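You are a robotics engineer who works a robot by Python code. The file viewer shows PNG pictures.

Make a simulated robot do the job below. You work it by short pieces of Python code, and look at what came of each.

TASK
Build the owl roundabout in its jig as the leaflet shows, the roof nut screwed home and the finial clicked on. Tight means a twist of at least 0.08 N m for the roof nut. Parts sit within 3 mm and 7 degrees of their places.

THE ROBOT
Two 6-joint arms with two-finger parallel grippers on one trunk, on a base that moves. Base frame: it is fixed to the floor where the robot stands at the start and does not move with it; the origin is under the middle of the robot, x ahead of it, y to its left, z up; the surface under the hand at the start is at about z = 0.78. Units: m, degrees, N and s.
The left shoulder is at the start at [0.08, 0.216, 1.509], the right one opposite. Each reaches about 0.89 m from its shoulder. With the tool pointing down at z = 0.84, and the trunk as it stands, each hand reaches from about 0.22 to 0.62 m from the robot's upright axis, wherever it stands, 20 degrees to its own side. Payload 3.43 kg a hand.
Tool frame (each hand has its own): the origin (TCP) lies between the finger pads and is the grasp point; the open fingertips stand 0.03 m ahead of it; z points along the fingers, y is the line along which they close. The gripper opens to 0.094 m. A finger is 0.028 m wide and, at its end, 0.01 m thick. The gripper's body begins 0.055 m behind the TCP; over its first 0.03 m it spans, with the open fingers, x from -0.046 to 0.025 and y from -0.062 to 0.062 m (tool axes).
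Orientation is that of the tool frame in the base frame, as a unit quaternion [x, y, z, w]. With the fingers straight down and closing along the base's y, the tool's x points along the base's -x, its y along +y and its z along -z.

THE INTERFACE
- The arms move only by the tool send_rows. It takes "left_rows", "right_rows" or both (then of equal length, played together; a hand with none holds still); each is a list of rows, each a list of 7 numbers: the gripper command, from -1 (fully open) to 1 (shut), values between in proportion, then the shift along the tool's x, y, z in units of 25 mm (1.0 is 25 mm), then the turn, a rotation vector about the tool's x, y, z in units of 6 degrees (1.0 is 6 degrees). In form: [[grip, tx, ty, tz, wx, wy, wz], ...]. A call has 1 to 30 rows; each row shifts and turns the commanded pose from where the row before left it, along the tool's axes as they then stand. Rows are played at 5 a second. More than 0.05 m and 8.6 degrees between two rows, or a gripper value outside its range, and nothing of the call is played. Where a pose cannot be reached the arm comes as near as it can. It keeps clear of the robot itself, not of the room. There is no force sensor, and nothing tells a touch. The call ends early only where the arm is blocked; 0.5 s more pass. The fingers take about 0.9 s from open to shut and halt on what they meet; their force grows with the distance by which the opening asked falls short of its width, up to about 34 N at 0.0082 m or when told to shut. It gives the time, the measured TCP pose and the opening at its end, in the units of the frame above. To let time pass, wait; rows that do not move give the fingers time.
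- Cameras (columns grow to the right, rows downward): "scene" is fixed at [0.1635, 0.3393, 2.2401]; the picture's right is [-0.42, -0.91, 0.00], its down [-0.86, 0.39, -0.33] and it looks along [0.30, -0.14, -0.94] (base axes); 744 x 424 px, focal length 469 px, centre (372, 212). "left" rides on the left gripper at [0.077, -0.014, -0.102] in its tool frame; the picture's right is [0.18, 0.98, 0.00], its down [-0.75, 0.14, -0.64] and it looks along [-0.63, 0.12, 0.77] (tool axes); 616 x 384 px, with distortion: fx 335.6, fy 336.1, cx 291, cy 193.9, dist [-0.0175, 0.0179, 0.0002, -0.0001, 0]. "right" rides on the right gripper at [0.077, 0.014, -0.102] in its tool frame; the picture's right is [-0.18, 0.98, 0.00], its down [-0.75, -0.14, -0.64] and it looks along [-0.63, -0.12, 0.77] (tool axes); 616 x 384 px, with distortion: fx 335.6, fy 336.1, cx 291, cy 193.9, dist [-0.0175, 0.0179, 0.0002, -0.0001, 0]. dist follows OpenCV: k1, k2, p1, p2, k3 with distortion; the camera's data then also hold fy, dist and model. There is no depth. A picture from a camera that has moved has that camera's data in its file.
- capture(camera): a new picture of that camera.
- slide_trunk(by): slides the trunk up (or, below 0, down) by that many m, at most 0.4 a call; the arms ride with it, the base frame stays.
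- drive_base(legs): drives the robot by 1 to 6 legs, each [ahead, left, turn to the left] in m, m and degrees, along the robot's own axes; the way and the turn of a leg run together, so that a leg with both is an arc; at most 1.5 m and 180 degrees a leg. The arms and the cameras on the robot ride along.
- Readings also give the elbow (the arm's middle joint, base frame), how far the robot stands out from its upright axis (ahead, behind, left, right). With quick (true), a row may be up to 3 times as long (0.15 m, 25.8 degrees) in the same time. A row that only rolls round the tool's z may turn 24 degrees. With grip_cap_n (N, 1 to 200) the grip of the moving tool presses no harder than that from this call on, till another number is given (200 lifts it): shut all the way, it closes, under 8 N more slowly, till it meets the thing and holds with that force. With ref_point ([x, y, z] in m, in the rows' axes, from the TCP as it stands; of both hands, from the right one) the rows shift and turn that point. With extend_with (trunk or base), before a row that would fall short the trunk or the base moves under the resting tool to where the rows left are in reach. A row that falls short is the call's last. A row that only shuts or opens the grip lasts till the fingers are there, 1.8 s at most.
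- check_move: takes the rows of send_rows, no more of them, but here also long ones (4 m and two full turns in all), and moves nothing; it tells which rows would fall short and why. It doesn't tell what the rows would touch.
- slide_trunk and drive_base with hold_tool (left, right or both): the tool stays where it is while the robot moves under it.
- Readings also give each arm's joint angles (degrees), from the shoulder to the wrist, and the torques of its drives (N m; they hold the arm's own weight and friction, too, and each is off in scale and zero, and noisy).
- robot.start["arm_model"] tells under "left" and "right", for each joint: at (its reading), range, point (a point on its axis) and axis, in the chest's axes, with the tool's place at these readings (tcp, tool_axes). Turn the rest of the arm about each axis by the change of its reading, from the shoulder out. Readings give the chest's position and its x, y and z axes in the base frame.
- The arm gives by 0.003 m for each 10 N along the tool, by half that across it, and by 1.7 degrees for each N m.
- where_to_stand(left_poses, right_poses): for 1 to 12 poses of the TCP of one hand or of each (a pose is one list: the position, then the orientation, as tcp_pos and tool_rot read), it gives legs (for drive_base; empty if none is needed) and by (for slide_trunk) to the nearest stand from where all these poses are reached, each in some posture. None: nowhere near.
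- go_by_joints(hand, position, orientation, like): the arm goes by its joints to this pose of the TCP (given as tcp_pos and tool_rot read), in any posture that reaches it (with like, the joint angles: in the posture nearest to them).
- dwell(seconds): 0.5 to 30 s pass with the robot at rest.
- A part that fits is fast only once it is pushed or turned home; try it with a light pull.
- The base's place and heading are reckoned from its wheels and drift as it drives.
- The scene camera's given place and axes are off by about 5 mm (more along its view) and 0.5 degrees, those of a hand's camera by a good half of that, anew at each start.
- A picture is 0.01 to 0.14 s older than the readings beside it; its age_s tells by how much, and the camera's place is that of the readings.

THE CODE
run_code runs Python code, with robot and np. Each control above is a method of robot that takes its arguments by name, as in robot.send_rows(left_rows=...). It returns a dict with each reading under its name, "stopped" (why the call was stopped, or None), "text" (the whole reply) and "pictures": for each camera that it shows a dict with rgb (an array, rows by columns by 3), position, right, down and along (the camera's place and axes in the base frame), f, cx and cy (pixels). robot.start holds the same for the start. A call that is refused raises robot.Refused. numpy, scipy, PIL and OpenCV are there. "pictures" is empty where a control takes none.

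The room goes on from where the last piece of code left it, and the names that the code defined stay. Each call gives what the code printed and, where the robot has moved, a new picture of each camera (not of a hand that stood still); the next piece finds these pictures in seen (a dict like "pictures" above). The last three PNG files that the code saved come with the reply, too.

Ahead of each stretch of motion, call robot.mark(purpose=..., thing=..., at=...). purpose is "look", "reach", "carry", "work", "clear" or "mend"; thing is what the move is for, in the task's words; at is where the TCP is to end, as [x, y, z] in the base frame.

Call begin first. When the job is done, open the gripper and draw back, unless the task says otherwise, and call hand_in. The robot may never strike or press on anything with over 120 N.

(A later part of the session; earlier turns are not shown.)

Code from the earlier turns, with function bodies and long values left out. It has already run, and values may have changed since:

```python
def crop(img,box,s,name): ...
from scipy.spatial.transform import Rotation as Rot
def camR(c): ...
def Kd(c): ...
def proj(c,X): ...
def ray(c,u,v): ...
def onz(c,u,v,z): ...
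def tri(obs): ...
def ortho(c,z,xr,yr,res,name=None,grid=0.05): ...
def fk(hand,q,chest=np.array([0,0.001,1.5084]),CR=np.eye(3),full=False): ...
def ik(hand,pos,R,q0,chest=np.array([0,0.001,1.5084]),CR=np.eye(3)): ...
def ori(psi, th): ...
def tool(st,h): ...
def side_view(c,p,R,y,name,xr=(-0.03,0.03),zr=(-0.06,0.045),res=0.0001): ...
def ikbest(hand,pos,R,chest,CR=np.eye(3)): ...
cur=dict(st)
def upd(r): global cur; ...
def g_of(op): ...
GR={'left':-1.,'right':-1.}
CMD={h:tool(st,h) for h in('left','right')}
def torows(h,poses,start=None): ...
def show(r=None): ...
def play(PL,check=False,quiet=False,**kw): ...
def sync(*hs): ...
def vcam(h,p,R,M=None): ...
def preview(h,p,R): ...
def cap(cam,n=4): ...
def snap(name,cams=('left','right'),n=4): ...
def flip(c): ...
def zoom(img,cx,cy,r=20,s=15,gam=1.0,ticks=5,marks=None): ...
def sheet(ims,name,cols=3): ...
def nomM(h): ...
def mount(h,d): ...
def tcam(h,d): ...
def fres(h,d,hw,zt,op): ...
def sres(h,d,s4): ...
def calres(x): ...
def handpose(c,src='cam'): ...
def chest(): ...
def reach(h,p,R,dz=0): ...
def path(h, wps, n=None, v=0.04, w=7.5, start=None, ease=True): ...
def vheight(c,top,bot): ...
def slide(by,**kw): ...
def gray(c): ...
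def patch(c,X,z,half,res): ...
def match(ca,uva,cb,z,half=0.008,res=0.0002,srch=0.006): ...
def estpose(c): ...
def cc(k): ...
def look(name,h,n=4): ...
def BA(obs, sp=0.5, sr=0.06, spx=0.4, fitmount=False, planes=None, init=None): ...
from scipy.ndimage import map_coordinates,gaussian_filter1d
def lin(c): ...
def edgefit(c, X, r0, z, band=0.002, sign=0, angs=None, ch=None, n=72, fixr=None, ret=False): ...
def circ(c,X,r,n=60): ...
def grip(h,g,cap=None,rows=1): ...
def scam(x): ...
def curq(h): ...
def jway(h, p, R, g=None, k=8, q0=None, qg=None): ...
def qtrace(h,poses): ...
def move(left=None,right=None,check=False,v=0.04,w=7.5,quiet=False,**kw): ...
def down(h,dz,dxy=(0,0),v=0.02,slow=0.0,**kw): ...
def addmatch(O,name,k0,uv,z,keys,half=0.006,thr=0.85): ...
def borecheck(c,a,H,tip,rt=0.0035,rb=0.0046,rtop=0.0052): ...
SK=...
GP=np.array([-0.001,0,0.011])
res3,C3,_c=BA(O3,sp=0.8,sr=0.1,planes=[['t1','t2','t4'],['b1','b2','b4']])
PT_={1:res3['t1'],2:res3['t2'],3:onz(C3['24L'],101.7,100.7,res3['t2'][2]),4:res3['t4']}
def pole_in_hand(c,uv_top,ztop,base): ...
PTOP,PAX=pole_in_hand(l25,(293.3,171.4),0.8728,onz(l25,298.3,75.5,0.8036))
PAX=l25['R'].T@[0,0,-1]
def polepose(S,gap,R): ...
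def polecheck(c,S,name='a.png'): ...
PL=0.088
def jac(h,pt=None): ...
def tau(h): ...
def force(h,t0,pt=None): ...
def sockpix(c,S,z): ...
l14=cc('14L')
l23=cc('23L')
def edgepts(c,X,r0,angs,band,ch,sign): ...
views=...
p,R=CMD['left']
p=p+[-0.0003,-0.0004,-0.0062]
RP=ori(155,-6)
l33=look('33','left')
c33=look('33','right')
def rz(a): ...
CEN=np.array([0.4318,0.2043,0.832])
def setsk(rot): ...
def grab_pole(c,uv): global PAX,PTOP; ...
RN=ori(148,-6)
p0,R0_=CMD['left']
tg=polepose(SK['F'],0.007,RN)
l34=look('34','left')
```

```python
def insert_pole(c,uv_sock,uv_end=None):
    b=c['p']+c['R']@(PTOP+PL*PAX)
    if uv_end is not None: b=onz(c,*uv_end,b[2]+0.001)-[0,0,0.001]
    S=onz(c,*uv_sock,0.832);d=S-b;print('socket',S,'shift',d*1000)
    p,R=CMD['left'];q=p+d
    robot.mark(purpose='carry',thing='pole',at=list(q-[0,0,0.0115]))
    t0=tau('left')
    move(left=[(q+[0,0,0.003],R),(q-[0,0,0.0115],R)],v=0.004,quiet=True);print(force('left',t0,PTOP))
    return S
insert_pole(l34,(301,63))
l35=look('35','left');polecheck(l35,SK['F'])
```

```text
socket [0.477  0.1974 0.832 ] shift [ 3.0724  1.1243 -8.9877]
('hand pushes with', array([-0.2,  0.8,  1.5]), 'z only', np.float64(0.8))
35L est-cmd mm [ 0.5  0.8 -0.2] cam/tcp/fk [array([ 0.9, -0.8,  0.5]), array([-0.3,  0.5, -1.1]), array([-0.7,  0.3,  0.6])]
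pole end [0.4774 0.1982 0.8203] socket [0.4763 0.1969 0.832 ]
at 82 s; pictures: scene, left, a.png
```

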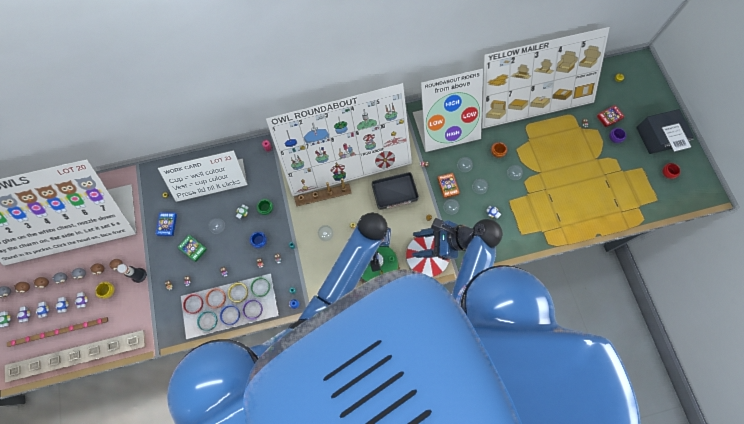

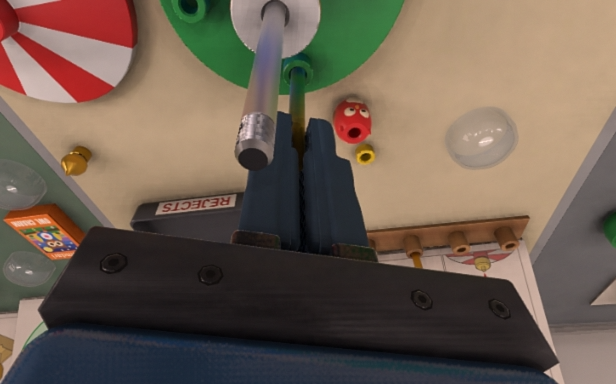

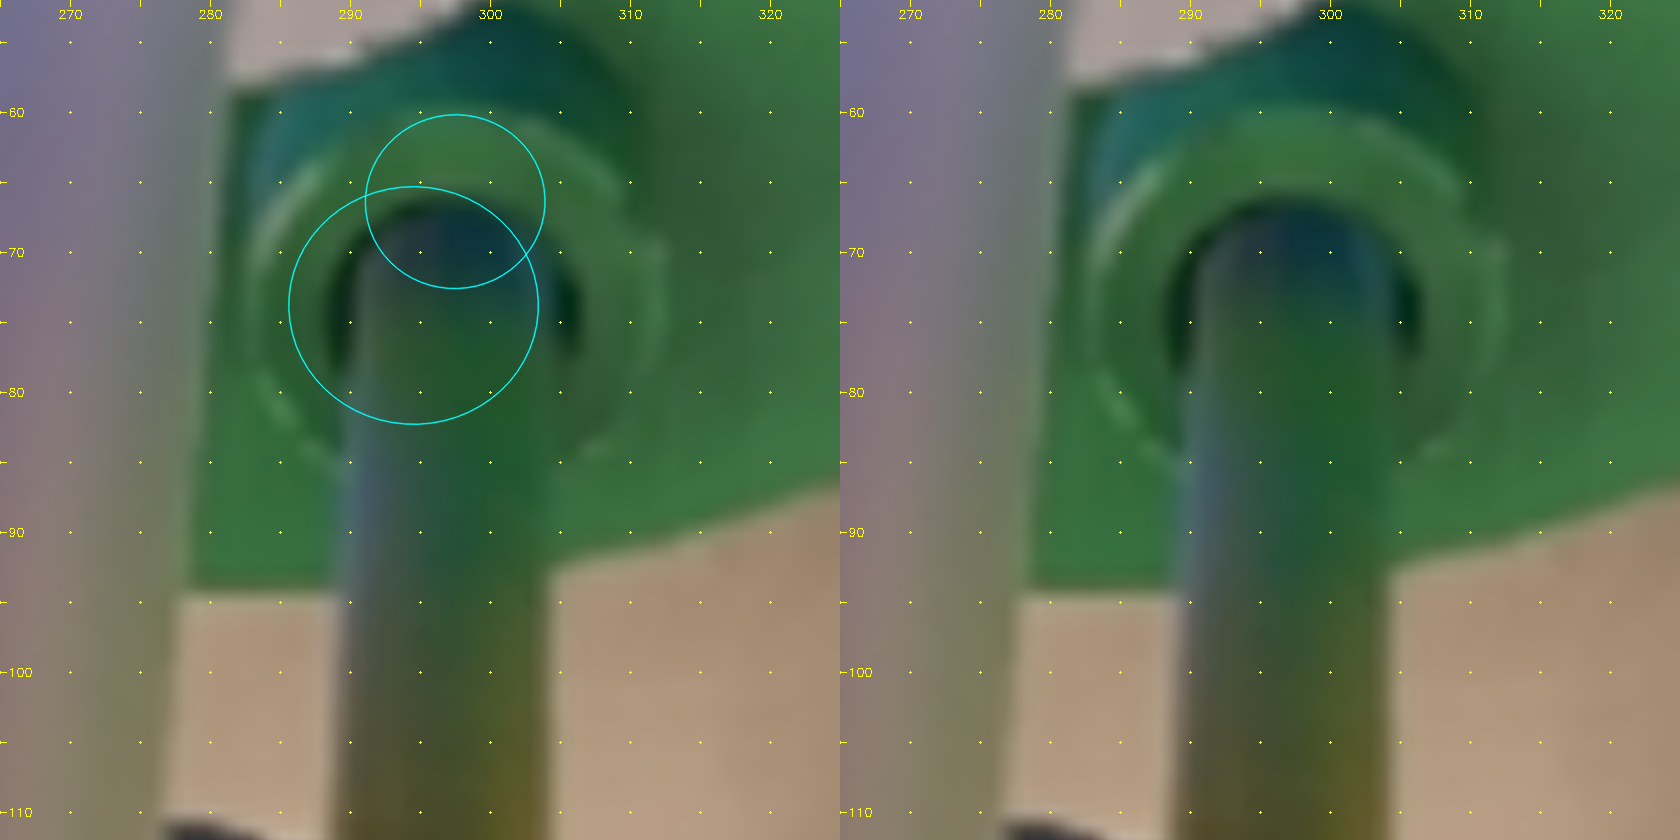

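```python
p,R=CMD['left']
robot.mark(purpose='clear',thing='pole',at=list(p+[0,0,0.036]))
play({'left':[(p,R,g_of(0.026))]},quiet=True)
RP=ori(152,-13);tg=PT_[3]+[0.0003,0.0005,0]-RP@GP
print(reach('left',tg,RP))
robot.mark(purpose='reach',thing='pole',at=list(tg))
move(left=[(p+[0.001,0,0.034],R,GR['left'],0.02),(p+[0.05,0.005,0.04],R),(tg+[-0.04,0,0.04],RP),(tg+[0,0,0.028],RP,GR['left'],0.025),(tg,RP,GR['left'],0.012)])
l36=look('36','left');c36=look('36','right')
sheet([zoom(l36,293,125,60,7,marks=[proj(l36,PT_[3])]),zoom(c36,260,60,70,6)],'a.png',2)
```

```text
[array([-22.,  35.,   0.,  44.,  -1., -67.,   5.])]
left tcp [0.7219 0.2412 0.882 ] err mm [ 0.5 -2.2 -1.1] deg [-0.37  0.06 -0.37] open 0.0253 q [-22.0, 35.3, 0.0, 44.6, -0.7, -66.7, 4.5] tau [1.47, 20.19, -0.86, 6.33, -0.17, 0.11, -0.22]
right tcp [0.3961 0.0798 0.9739] err mm [-0.4 -0.2 -0.4] deg [ 0.01  0.09 -0.05] open 0.0484 q [34.3, -15.5, 0.0, 117.4, 46.5, -109.0, 88.1] tau [-1.39, 3.54, -0.4, 6.21, 0.78, 0.01, -0.12]
t 85.4 stopped None chest [0.103, 0.3625, 1.4492] base [0.1044, 0.3621, -10.9]
36L est-cmd mm [ 0.1 -2.4 -0.8] cam/tcp/fk [array([-0.2, -1. , -0.6]), array([ 0.4,  0.3, -0.3]), array([-0.3,  0.8,  0.9])]
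36R est-cmd mm [-0.1  0.  -0. ] cam/tcp/fk [array([ 0.9,  0. , -0.4]), array([-0.3, -0.3, -0.4]), array([-0.7,  0.2,  0.8])]
at 85 s; pictures: scene, left, a.png
```

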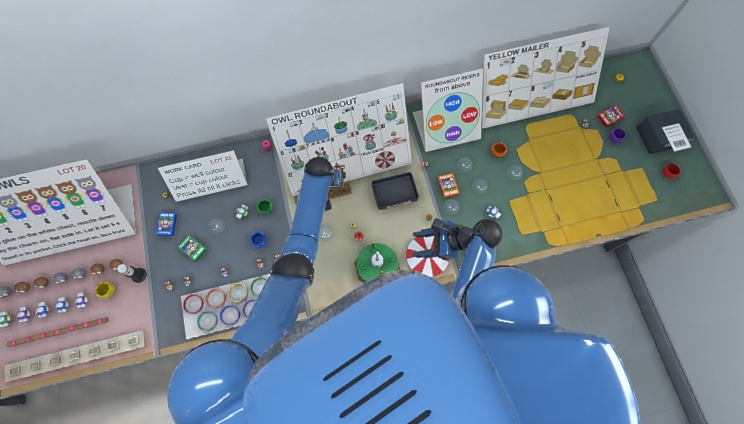

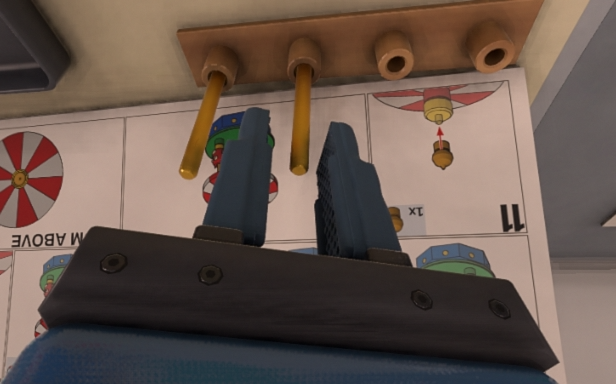

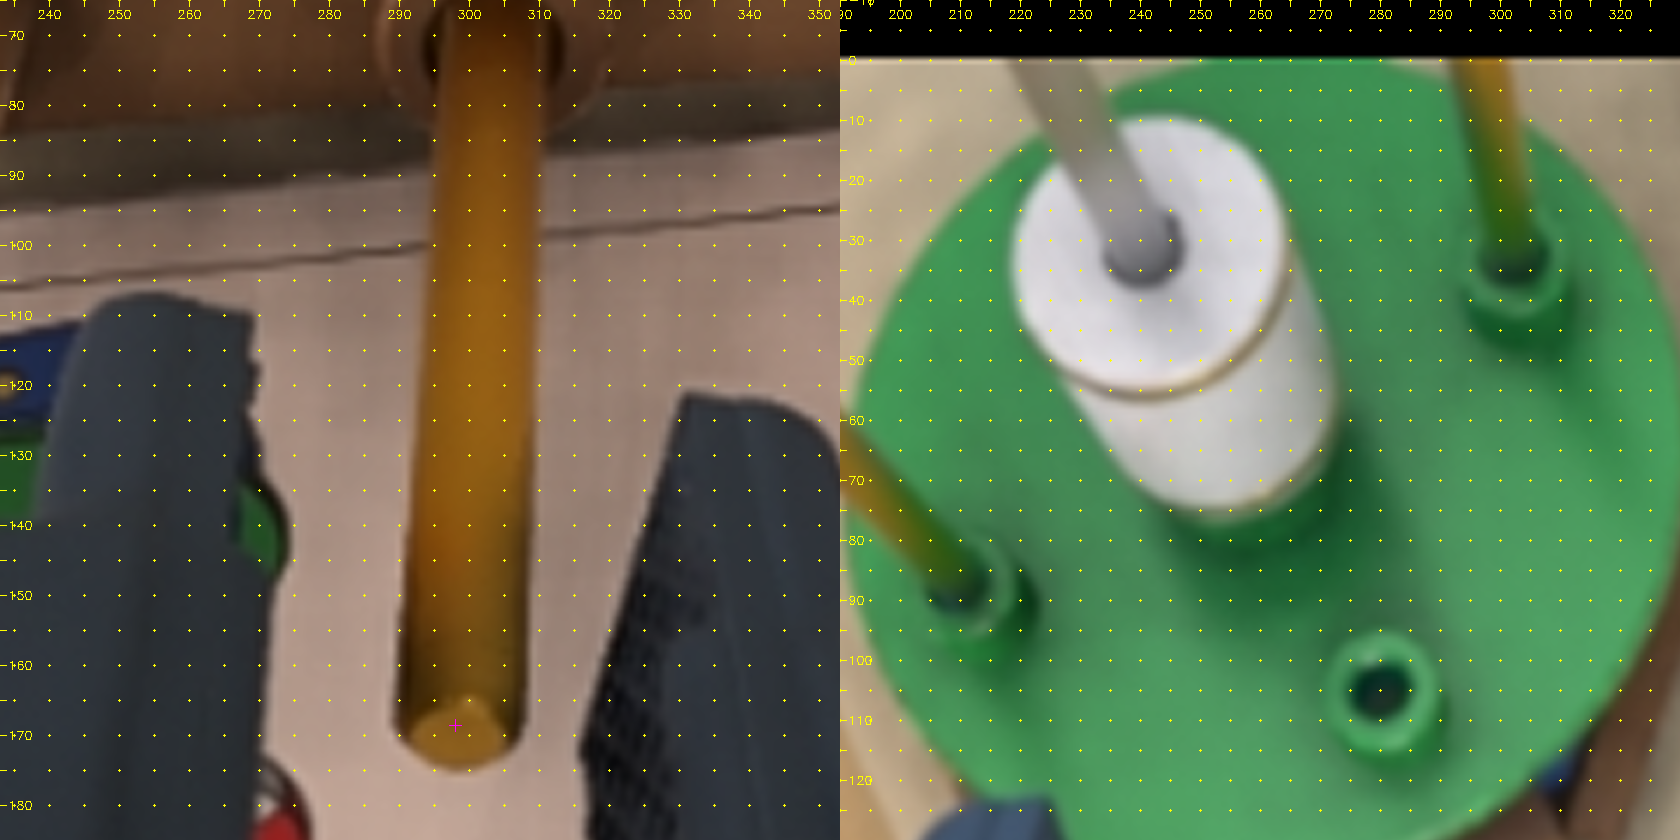

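```python
setsk(1.0)
grab_pole(l36,(298.4,170))
RN=ori(128,-13);p0,R0_=CMD['left'];tg=polepose(SK['L'],0.007,RN);print(tg)
robot.mark(purpose='carry',thing='pole',at=list(tg))
move(left=[(p0+[0,0,0.032],R0_,1,0.015),(p0+[-0.045,0.005,0.062],R0_),(tg+[0.04,0.02,0.015],RN),(tg+[0.006,0.003,0.007],RN,1,0.02),(tg,RN,1,0.006)])
l37=look('37','left');polecheck(l37,SK['L'])
```

```text
top in tool [-0.0005  0.0019  0.0099]
opening 0.0069
[0.4374 0.2508 0.9365]
left tcp [0.4382 0.2517 0.9356] err mm [ 0.8  0.9 -0.9] deg [-0.13 -0.08  0.31] open 0.0067 q [-44.8, -3.7, 0.0, 109.5, -0.9, -92.7, 3.6] tau [1.19, 7.85, -1.14, 6.31, -0.1, 0.12, -0.24]
right tcp [0.396  0.0799 0.974 ] err mm [-0.4 -0.2 -0.3] deg [ 0.01  0.09 -0.05] open 0.0484 q [34.3, -15.5, 0.0, 117.4, 46.5, -109.0, 88.1] tau [-1.43, 3.65, -1.02, 6.76, 0.73, 0.06, -0.1]
t 89.9 stopped None chest [0.1027, 0.3627, 1.4492] base [0.1044, 0.3621, -10.9]
37L est-cmd mm [ 0.   0.7 -0.7] cam/tcp/fk [array([ 0.1, -0.8, -0.6]), array([ 0.8,  0.2, -0.2]), array([-0.9,  0.6,  0.8])]
pole end [0.4392 0.2494 0.8383] socket [0.4389 0.2488 0.832 ]
at 90 s; pictures: scene, left, a.png
```

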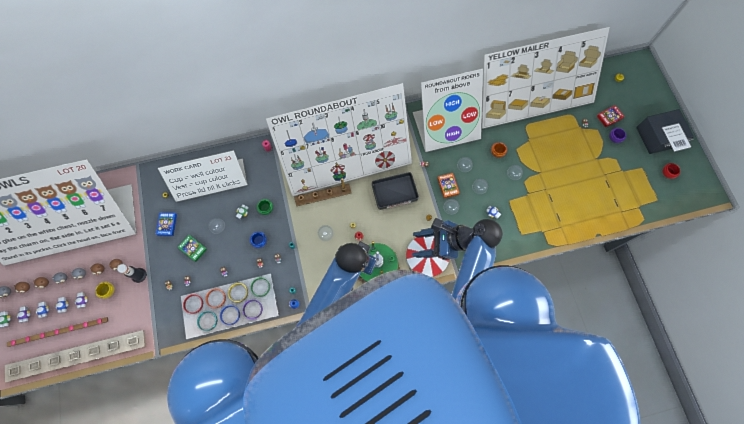

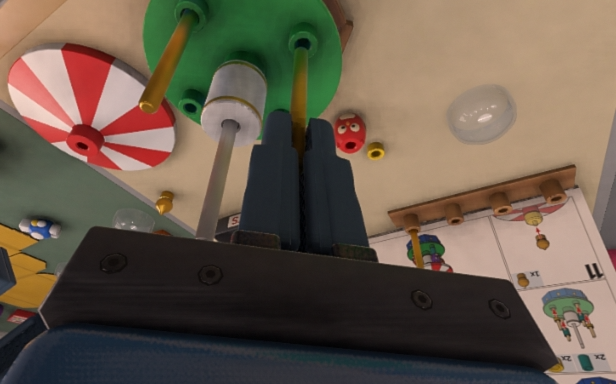

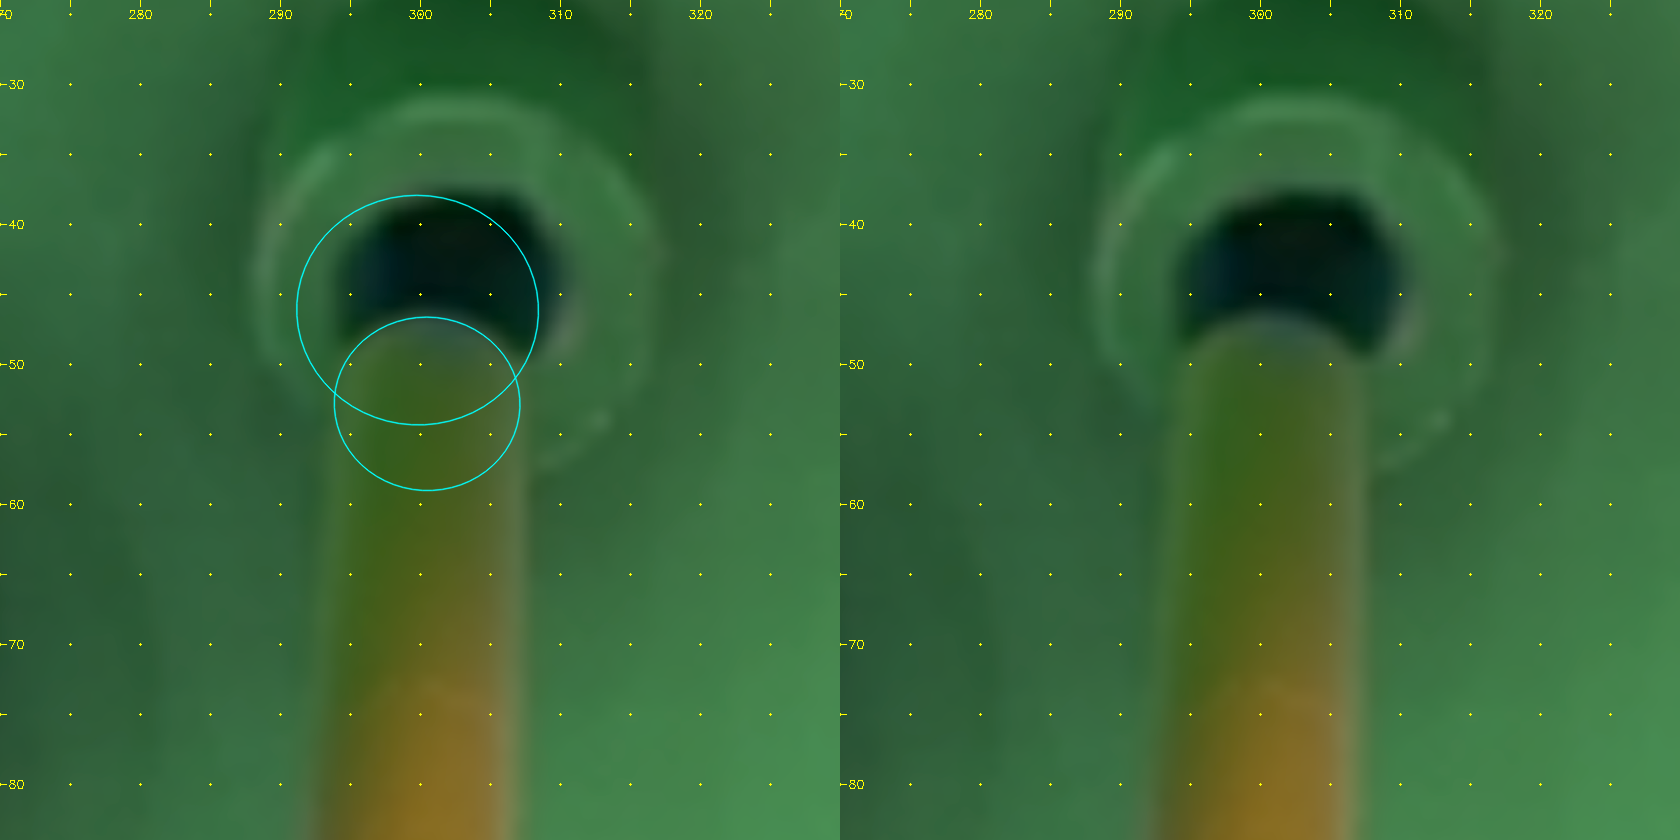

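```python
insert_pole(l37,(302.5,44.5),(300.6,52.4))
l38=look('38','left');polecheck(l38,SK['L'])
crop(l38['rgb'][::-1,::-1].copy(),(0,0,130,130),8,'b.png')
```

```text
socket [0.4391 0.2507 0.832 ] shift [ 0.0852  1.0761 -6.2815]
('hand pushes with', array([ 0.4, -0.5, -0.2]), 'z only', np.float64(0.5))
38L est-cmd mm [ 0.5 -0.2 -0.9] cam/tcp/fk [array([-0.3, -1.1,  0.3]), array([ 1.1, -0.3, -0.7]), array([-0.8,  1.5,  0.4])]
pole end [0.4397 0.2503 0.8196] socket [0.4389 0.2488 0.832 ]
at 91 s; pictures: scene, left, a.png, b.png
```

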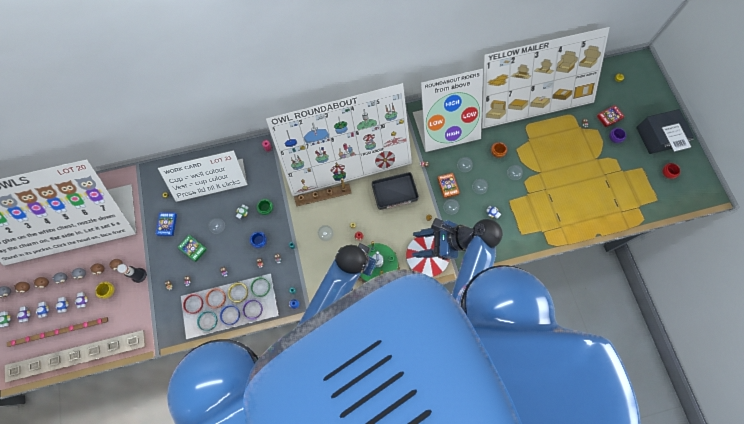

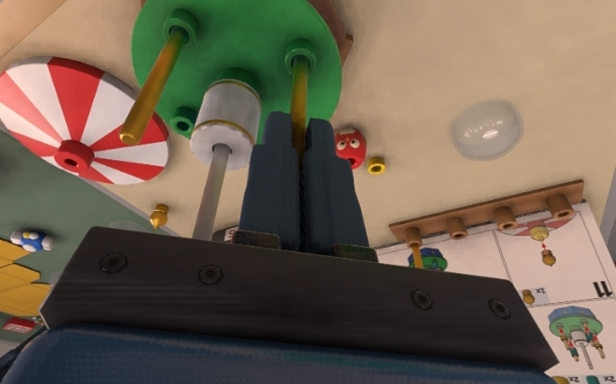

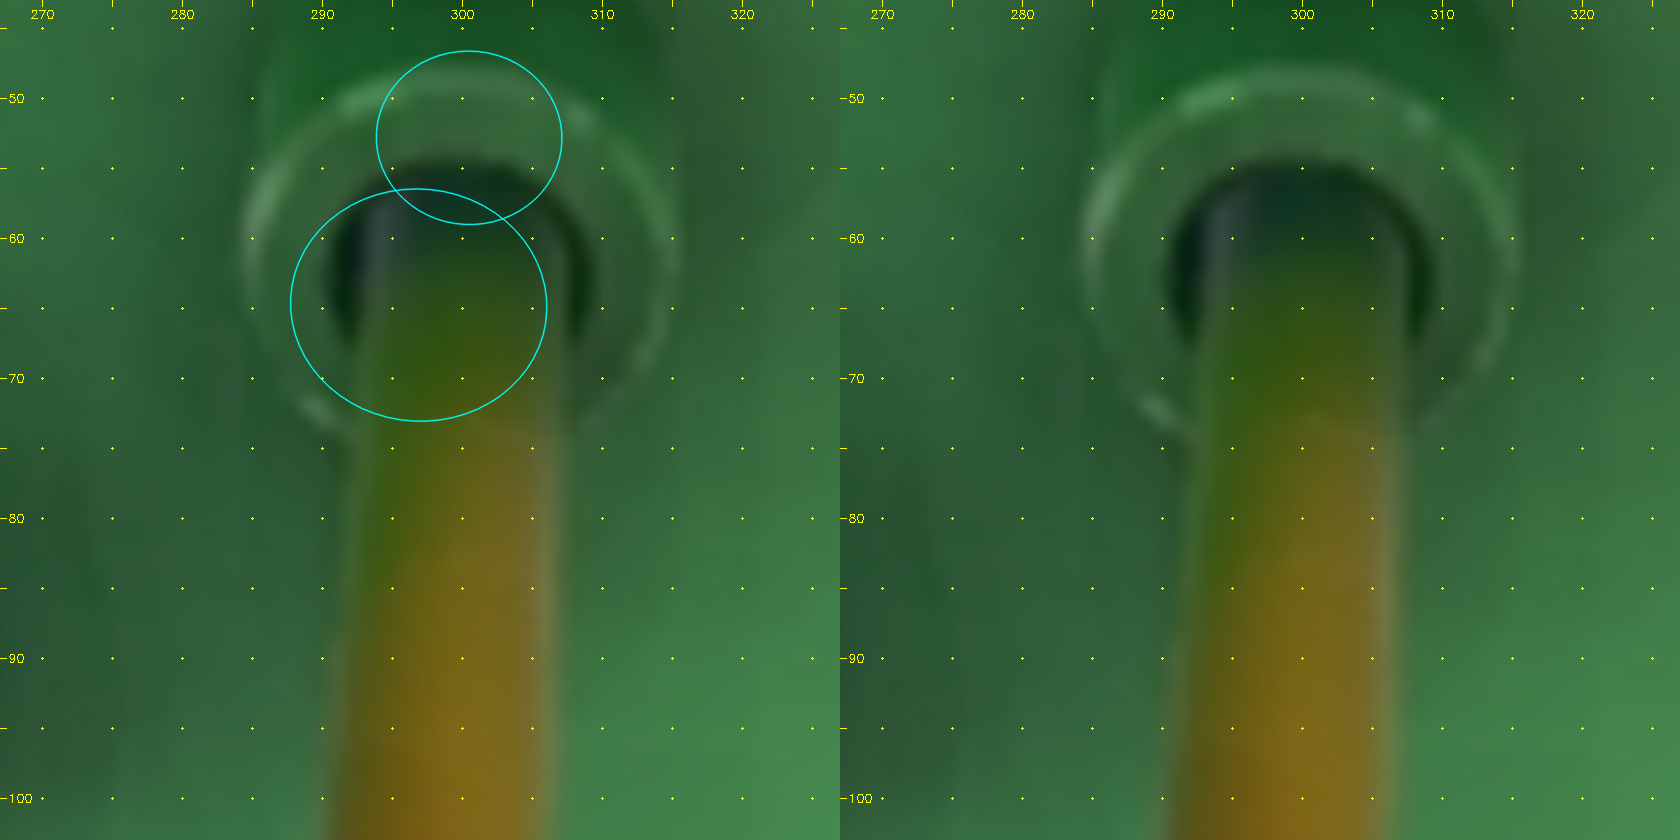

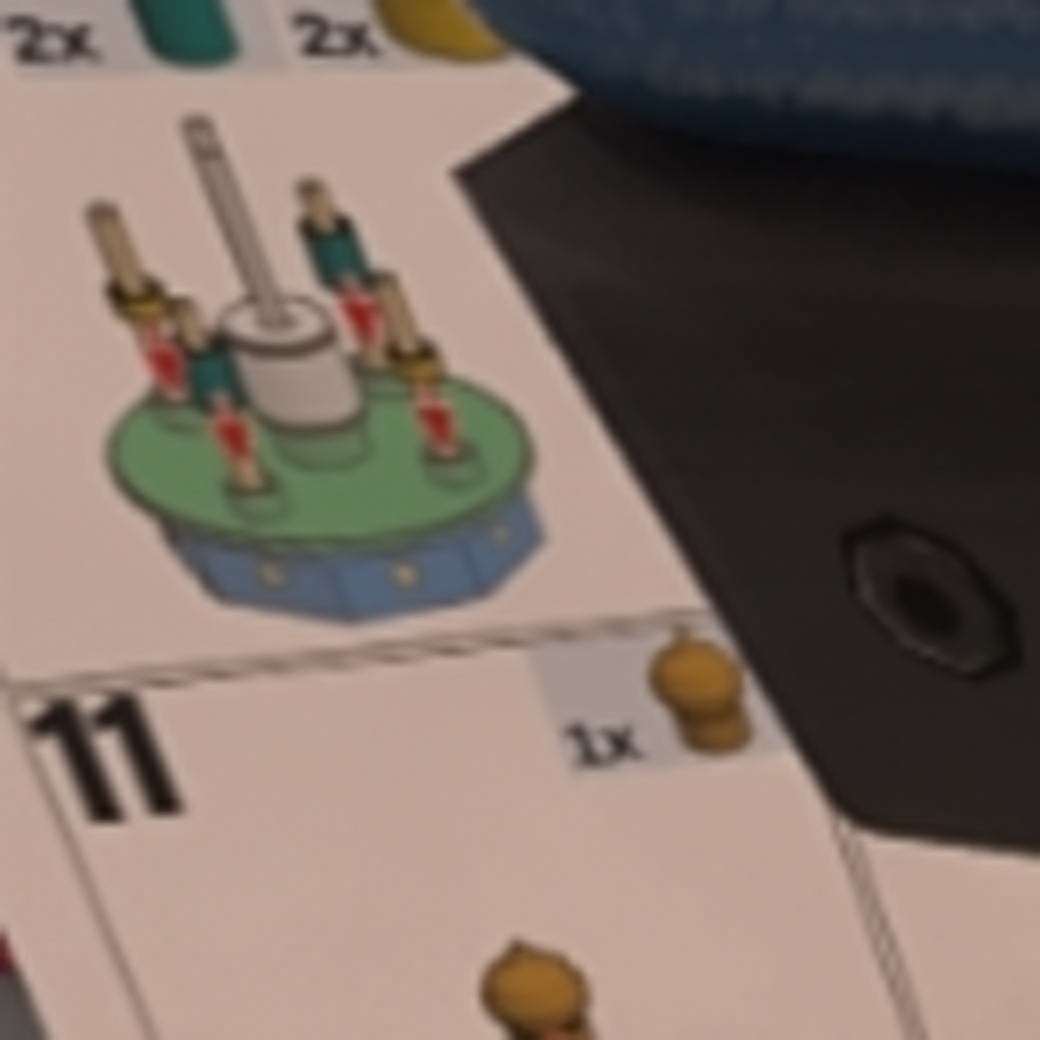

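```python
p,R=CMD['left']
robot.mark(purpose='clear',thing='pole',at=list(p+[0,0,0.036]))
play({'left':[(p,R,g_of(0.026))]},quiet=True)
RP=ori(148,-20);tg=PT_[4]+[0.0003,0.0015,0]-RP@GP
print(reach('left',tg,RP))
pr,Rr=CMD['right'];RR=ori(62,43);tr=np.array([0.435,0.0,0.965]);print(reach('right',tr,RR))
robot.mark(purpose='reach',thing='pole',at=list(tg))
move(left=[(p+[0,0.001,0.034],R,GR['left'],0.02),(p+[0.045,0.02,0.04],R),(tg+[-0.04,0.005,0.04],RP),(tg+[0,0,0.028],RP,GR['left'],0.025),(tg,RP,GR['left'],0.012)],right=[(tr,RR)])
l39=look('39','left');c39=look('39','right')
sheet([zoom(l39,293,125,60,7,marks=[proj(l39,PT_[4])])],'a.png',1)
```

```text
[array([-26.,  34.,   0.,  45.,  -2., -59.,   6.])]
[array([  38.,   -2.,    0.,  103.,   44., -113.,   83.])]
left tcp [0.7105 0.1965 0.8816] err mm [-0.9 -1.9 -1. ] deg [ 0.23 -0.09 -0.15] open 0.0258 q [-26.4, 33.9, 0.0, 45.8, -2.2, -59.8, 5.7] tau [0.85, 19.65, -1.15, 6.69, -0.11, 0.37, -0.1]
right tcp [ 0.4354 -0.0006  0.9662] err mm [ 0.4 -0.6  1.2] deg [0.09 0.05 0.15] open 0.0484 q [38.0, -1.6, 0.0, 103.9, 43.9, -113.1, 83.4] tau [-1.6, 7.59, -0.3, 6.76, 0.74, 0.0, -0.1]
t 95.7 stopped None chest [0.1028, 0.3625, 1.4492] base [0.1044, 0.3621, -10.9]
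39L est-cmd mm [-0.7 -1.2 -0.2] cam/tcp/fk [array([ 0.3, -0.3, -0.1]), array([-0.2, -0.7, -0.9]), array([-0.1,  1. ,  0.9])]
39R est-cmd mm [ 0.9 -0.2  2. ] cam/tcp/fk [array([ 2. , -0.2,  0.1]), array([-0.5, -0.4, -0.8]), array([-1.6,  0.6,  0.6])]
at 96 s; pictures: scene, right, left, a.png
```

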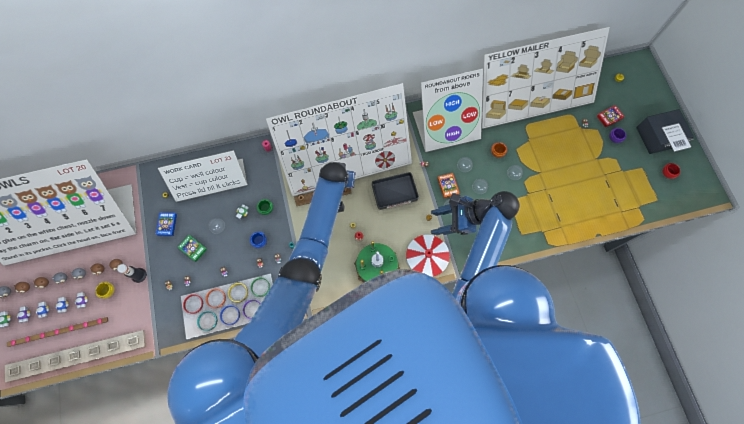

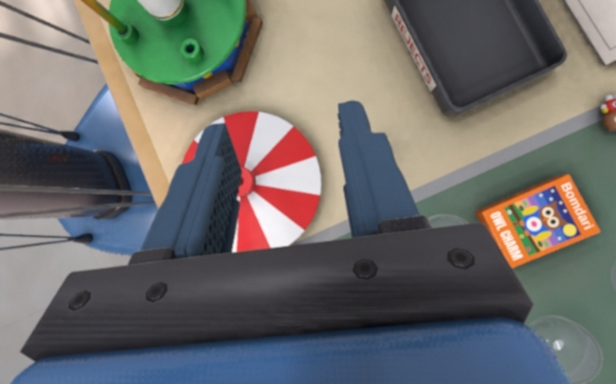

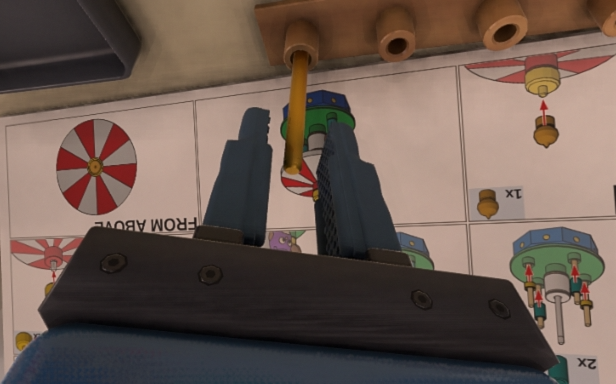

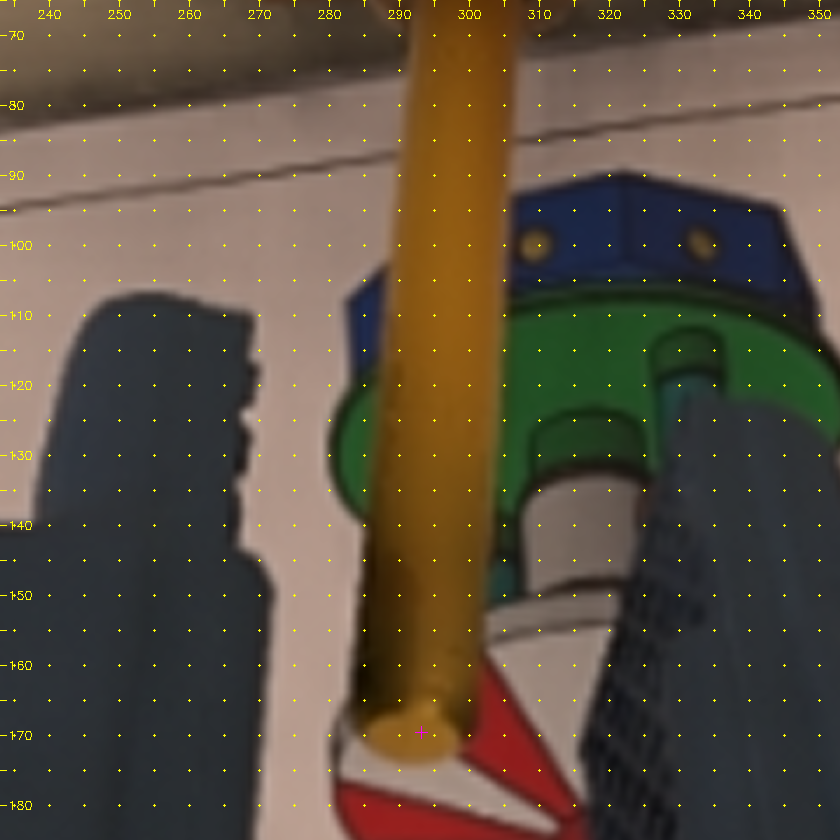

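```python
setsk(0.5)
grab_pole(l39,(292,169.7))
RN=ori(200,-20);p0,R0_=CMD['left'];tg=polepose(SK['R'],0.007,RN);print(tg)
robot.mark(purpose='carry',thing='pole',at=list(tg))
move(left=[(p0+[0,0,0.032],R0_,1,0.015),(p0+[-0.045,-0.008,0.062],R0_),(tg+[0.06,-0.012,0.018],ori(190,-20)),(tg+[0.008,-0.002,0.007],RN,1,0.02),(tg,RN,1,0.006)])
l40=look('40','left');polecheck(l40,SK['R'])
```

```text
top in tool [-0.0016 -0.0006  0.0109]
opening 0.0068
[0.4193 0.158  0.9367]
15 rows: left hand would fall short: row 11, 12, 13, 14, 15 (row 11: the arm would meet the robot's body; short by 0.006 m and 1.0 degrees; no clear posture reaches the last pose from here; it does with the base -0.1 m ahead and 0.0 to the left; it does with the tool turned by [-13.0, 7.0, -4.0] degrees about the base axes; with extend_with the robot looks for a place from which the rows are in reach)
left [0.711 0.197 0.89 ] [-26.  34.   0.  47.  -2. -61.   6.] 0.0
left [0.711 0.197 0.904] [-26.  33.   0.  52.  -2. -65.   6.] 0.0
left [0.701 0.195 0.921] [-27.  31.   0.  59.  -2. -69.   6.] 0.0
left [0.669 0.19  0.942] [-30.  26.   0.  70.  -3. -76.   9.] 0.0
left [0.637 0.182 0.946] [-34.  23.   0.  75.  -7. -79.  19.] 0.0
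left [0.604 0.175 0.948] [-38.  21.   0.  79. -10. -83.  30.] 0.0
left [0.572 0.167 0.95 ] [-43.  19.   0.  82. -13. -86.  42.] 0.0
left [0.54  0.16  0.951] [-47.  18.   0.  83. -16. -90.  53.] 0.0
left [0.507 0.153 0.953] [-52.  18.   0.  84. -18. -93.  63.] 0.0
left [0.477 0.147 0.954] [-56.  18.   0.  84. -20. -97.  73.] 0.0
left [0.458 0.15  0.95 ] [-58.  17.   0.  85. -20. -99.  79.] 0.0
left [0.439 0.154 0.946] [ -60.   16.    0.   86.  -20. -100.   84.] 0.0
left [0.426 0.156 0.942] [ -61.   15.    0.   86.  -20. -101.   88.] 0.0
left [0.421 0.157 0.939] [ -62.   15.    0.   86.  -20. -101.   89.] 0.0
left [0.419 0.158 0.937] [ -62.   15.    0.   86.  -20. -101.   89.] 0.0
Traceback (most recent call last):
  File "code69", line 6, in <module>
    move(left=[(p0+[0,0,0.032],R0_,1,0.015),(p0+[-0.045,-0.008,0.062],R0_),(tg+[0.06,-0.012,0.018],ori(190,-20)),(tg+[0.008,-0.002,0.007],RN,1,0.02),(tg,RN,1,0.006)])
    ~~~~^^^^^^^^^^^^^^^^^^^^^^^^^^^^^^^^^^^^^^^^^^^^^^^^^^^^^^^^^^^^^^^^^^^^^^^^^^^^^^^^^^^^^^^^^^^^^^^^^^^^^^^^^^^^^^^^^^^^^^^^^^^^^^^^^^^^^^^^^^^^^^^^^^^^^^^^^^^^^^
  File "code30", line 28, in move
    raise RuntimeError('would fall short')
RuntimeError: would fall short
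at 97 s; pictures: scene, left
```

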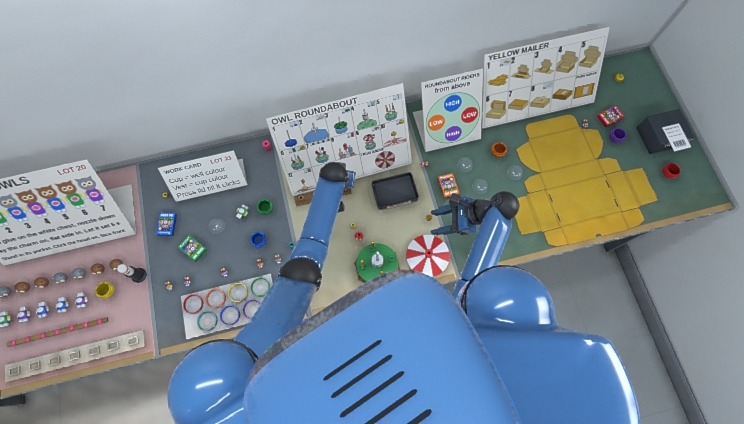

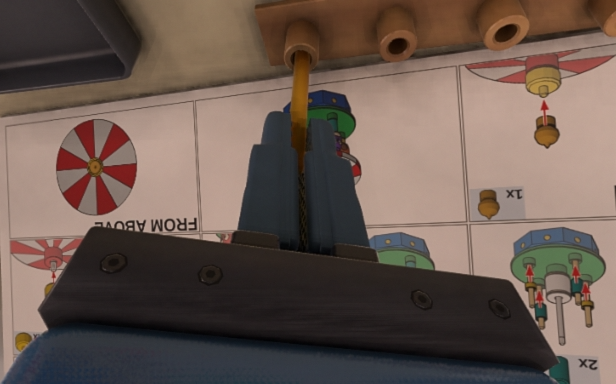

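```python
def chk(h,W,v=0.04):
    x=path(h,W,v=v);k=int(np.ceil(len(x)/30))
    return robot.check_move(**{h+'_rows':torows(h,x[::-1][::k][::-1])})['text']
p0,R0_=CMD['left']
for psi in(130,140,150,160,170,180,230,250,270):
    RN=ori(psi,-20);tg=polepose(SK['R'],0.007,RN)
    print(psi,reach('left',tg,RN),chk('left',[(p0+[0,0,0.032],R0_),(tg+[0.06,-0.012,0.018],RN),(tg,RN),(tg-[0,0,0.02],RN)])[:150])
```

```text
130 [array([-55.,   3.,   0., 100.,  -5., -84.,  15.])] every row is in reach
140 [array([-57.,   4.,   0., 100.,  -9., -86.,  27.])] every row is in reach
150 [array([-58.,   5.,   0.,  98., -12., -88.,  38.])] left hand would fall short: row 9 (row 9: the arm would meet the robot's body; short by 0.011 m and 0.0 degrees; no clear posture reaches the last pos
160 [array([-60.,   7.,   0.,  96., -15., -90.,  49.])] left hand would fall short: row 9 (row 9: the arm would meet the robot's body; short by 0.024 m and 0.0 degrees; no clear posture reaches the last pos
170 [array([-61.,   8.,   0.,  94., -18., -93.,  59.])] left hand would fall short: row 9, 10 (row 9: the arm would meet the robot's body; short by 0.034 m and 0.0 degrees; no clear posture reaches the last
180 [array([-62.,  10.,   0.,  92., -19., -95.,  69.])] left hand would fall short: row 9 (row 9: the arm would meet the robot's body; short by 0.04 m and 0.0 degrees; no clear posture reaches the last pose
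230 [array([ -61.,   21.,    0.,   77.,  -18., -108.,  117.])] left hand would fall short: row 14, 15 (row 14: the arm would meet the robot's body; short by 0.036 m and 0.0 degrees; no clear posture reaches the la
250 [array([ -59.,   24.,    0.,   71.,  -14., -111.,  136.])] left hand would fall short: row 17 (row 17: the arm would meet the robot's body; short by 0.02 m and 0.0 degrees; no clear posture reaches the last po
270 [array([ -56.,   27.,    0.,   67.,   -8., -112.,  155.])] every row is in reach
at 97 s; pictures: scene
```

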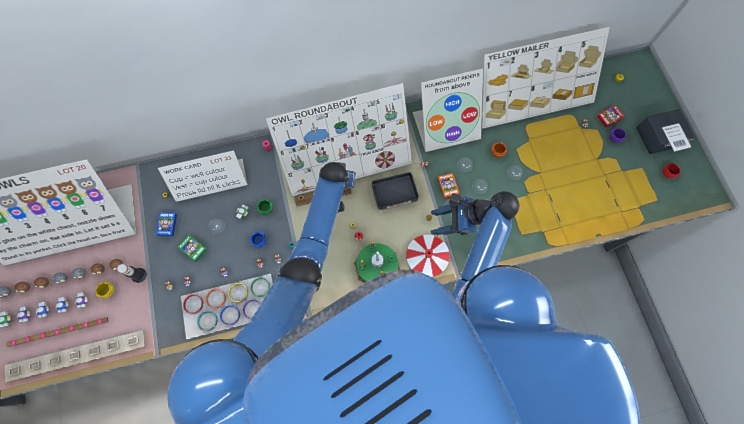

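```python
l34=cc('34L');l35=cc('35L')
sheet([zoom(l34,270,112,22,12),zoom(l35,253,156,22,12)],'b.png',2)
print(tri([(l34,270,114.5),(l35,252.6,158),(l23,350.7,152.8)]))
RN=ori(139,-20);tg=polepose(SK['R'],0.007,RN);print(tg)
robot.mark(purpose='carry',thing='pole',at=list(tg))
move(left=[(p0+[0,0,0.032],R0_,1,0.015),(p0+[-0.045,-0.008,0.062],R0_),(tg+[0.06,-0.012,0.02],RN),(tg+[0.008,-0.002,0.008],RN,1,0.02),(tg,RN,1,0.006)])
l40=look('40','left');polecheck(l40,SK['R'])
```

```text
(array([0.4316, 0.2049, 0.9595]), [array([-0.3, -0.4]), array([-5.5,  0.9]), array([-3.8,  6.2])])
[0.4203 0.1633 0.9367]
left tcp [0.4201 0.1644 0.9377] err mm [-0.2  1.1  1. ] deg [ 0.13  0.02 -0.12] open 0.0066 q [-56.5, 3.8, 0.0, 100.3, -8.7, -86.2, 25.3] tau [0.82, 10.67, -0.71, 6.46, -0.3, 0.52, -0.11]
right tcp [ 0.4353 -0.0004  0.9662] err mm [-0.6 -0.2 -0.8] deg [-0.    0.05  0.06] open 0.0484 q [38.0, -1.6, 0.0, 103.9, 43.9, -113.1, 83.4] tau [-1.55, 8.14, -0.33, 6.45, 0.76, -0.05, -0.09]
t 100.1 stopped None chest [0.1027, 0.3625, 1.4492] base [0.1044, 0.3621, -10.9]
40L est-cmd mm [0.1 1.2 1.7] cam/tcp/fk [array([ 0.3, -1.1,  0.1]), array([-0.3, -0.1, -0.6]), array([-0. ,  1.2,  0.6])]
pole end [0.4243 0.1613 0.8407] socket [0.4243 0.1598 0.832 ]
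at 100 s; pictures: scene, left, b.png, a.png
```

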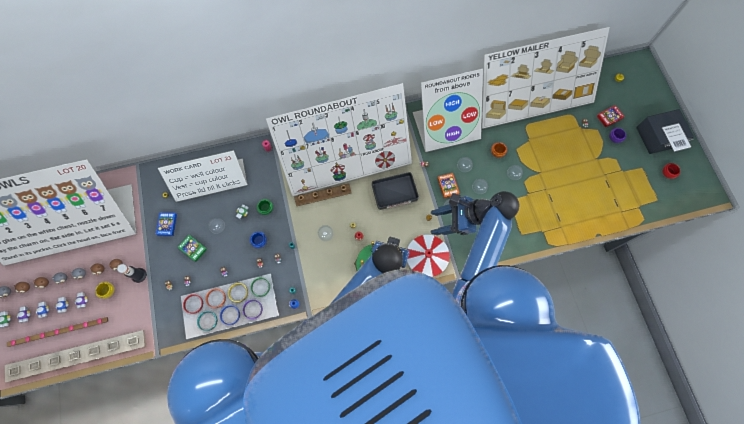

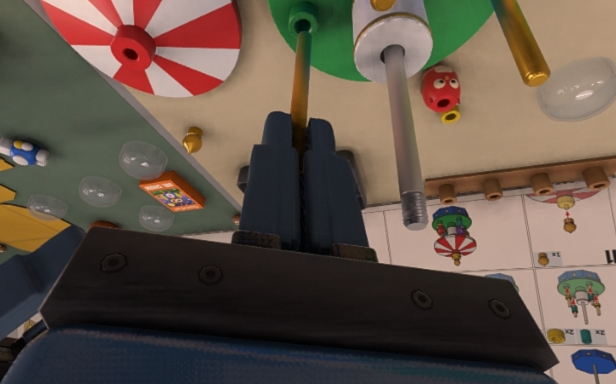

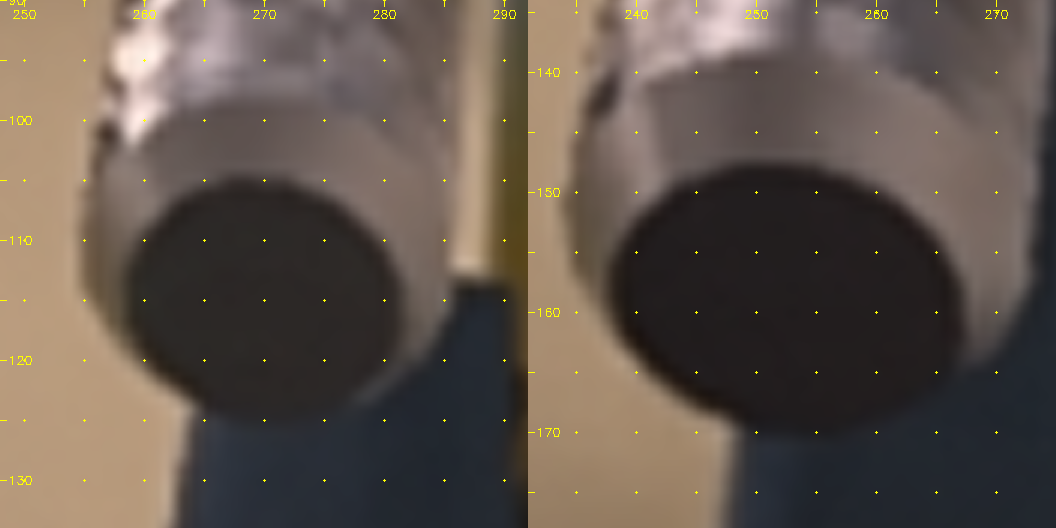

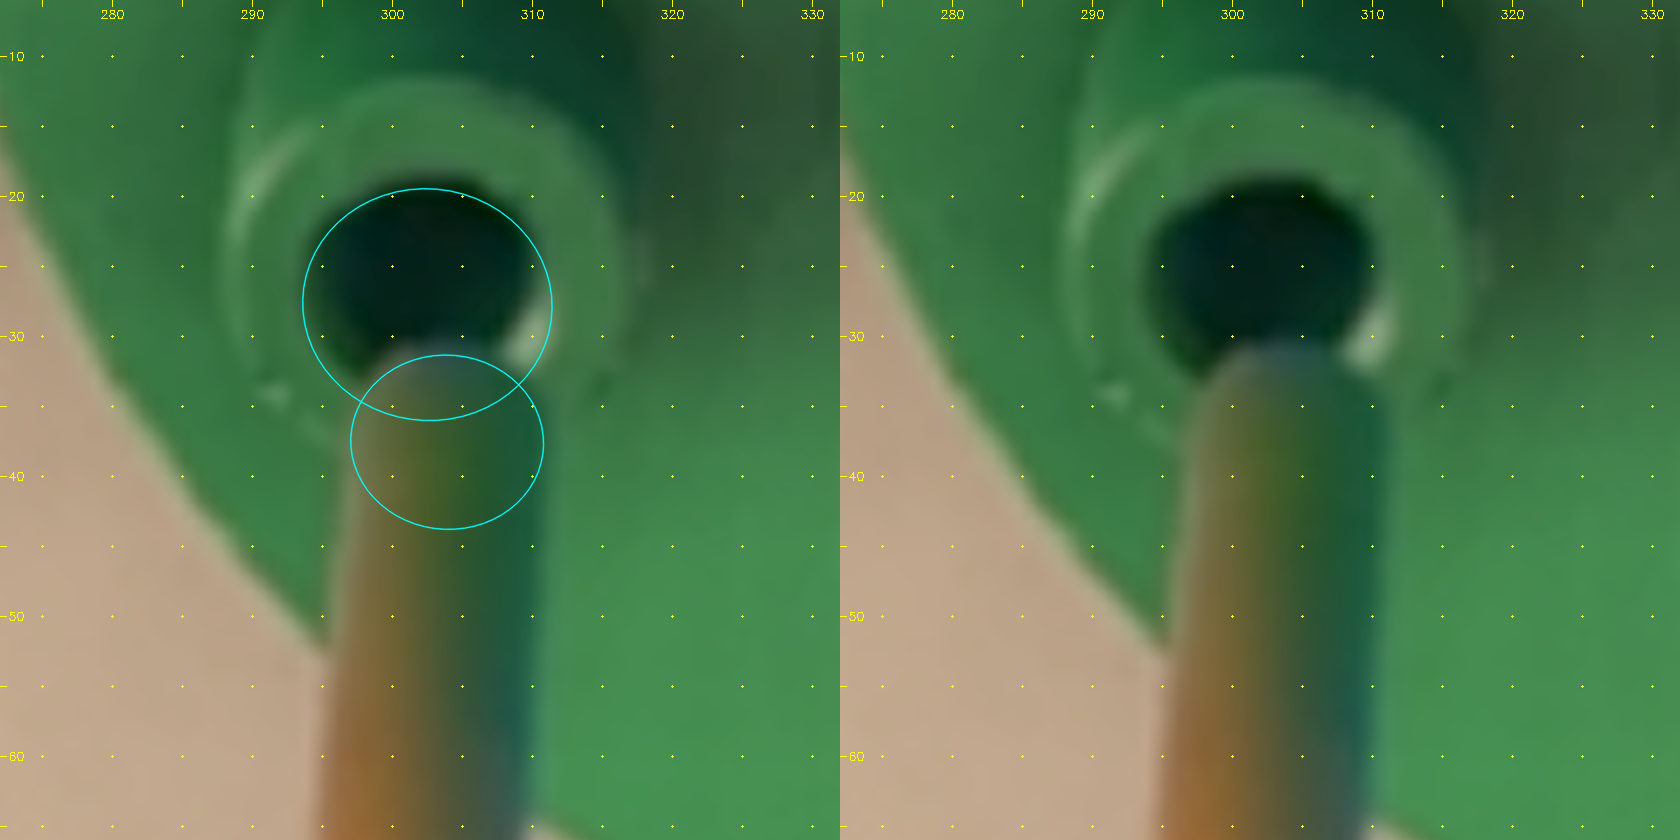

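```python
b=l40['p']+l40['R']@(PTOP+PL*PAX);b=onz(l40,303.8,36.7,b[2]+0.001)-[0,0,0.001];S=onz(l40,302.5,25.6,0.832);d=S-b;print(S,d*1000)
p,R=CMD['left'];q=p+d;t0=tau('left')
robot.mark(purpose='carry',thing='pole',at=list(q-[0,0,0.01]))
move(left=[(q+[0,0,0.003],R),(q-[0,0,0.0098],R)],v=0.004,quiet=True);print(force('left',t0,PTOP))
l41=look('41','left');polecheck(l41,SK['R'])
print(tri([(l34,270,115),(l40,416,227),(l23,350.7,152.8)]))
sheet([zoom(l40,416,222,22,12)],'b.png',1)
```

```text
[0.4231 0.1605 0.832 ] [-0.7051 -0.9683 -8.6546]
('hand pushes with', array([-2.3,  0.6, -9.7]), 'z only', np.float64(-11.7))
41L est-cmd mm [-0.3  0.3  7. ] cam/tcp/fk [array([ 0.8, -0.6,  0.1]), array([-0.3, -0.2, -0.3]), array([-0.6,  0.8,  0.3])]
pole end [0.4239 0.1601 0.8292] socket [0.4243 0.1598 0.832 ]
(array([0.4315, 0.2046, 0.9594]), [array([-1.7, -1.1]), array([-1.3,  1. ]), array([-2.9,  4.4])])
at 101 s; pictures: scene, left, a.png, b.png
```

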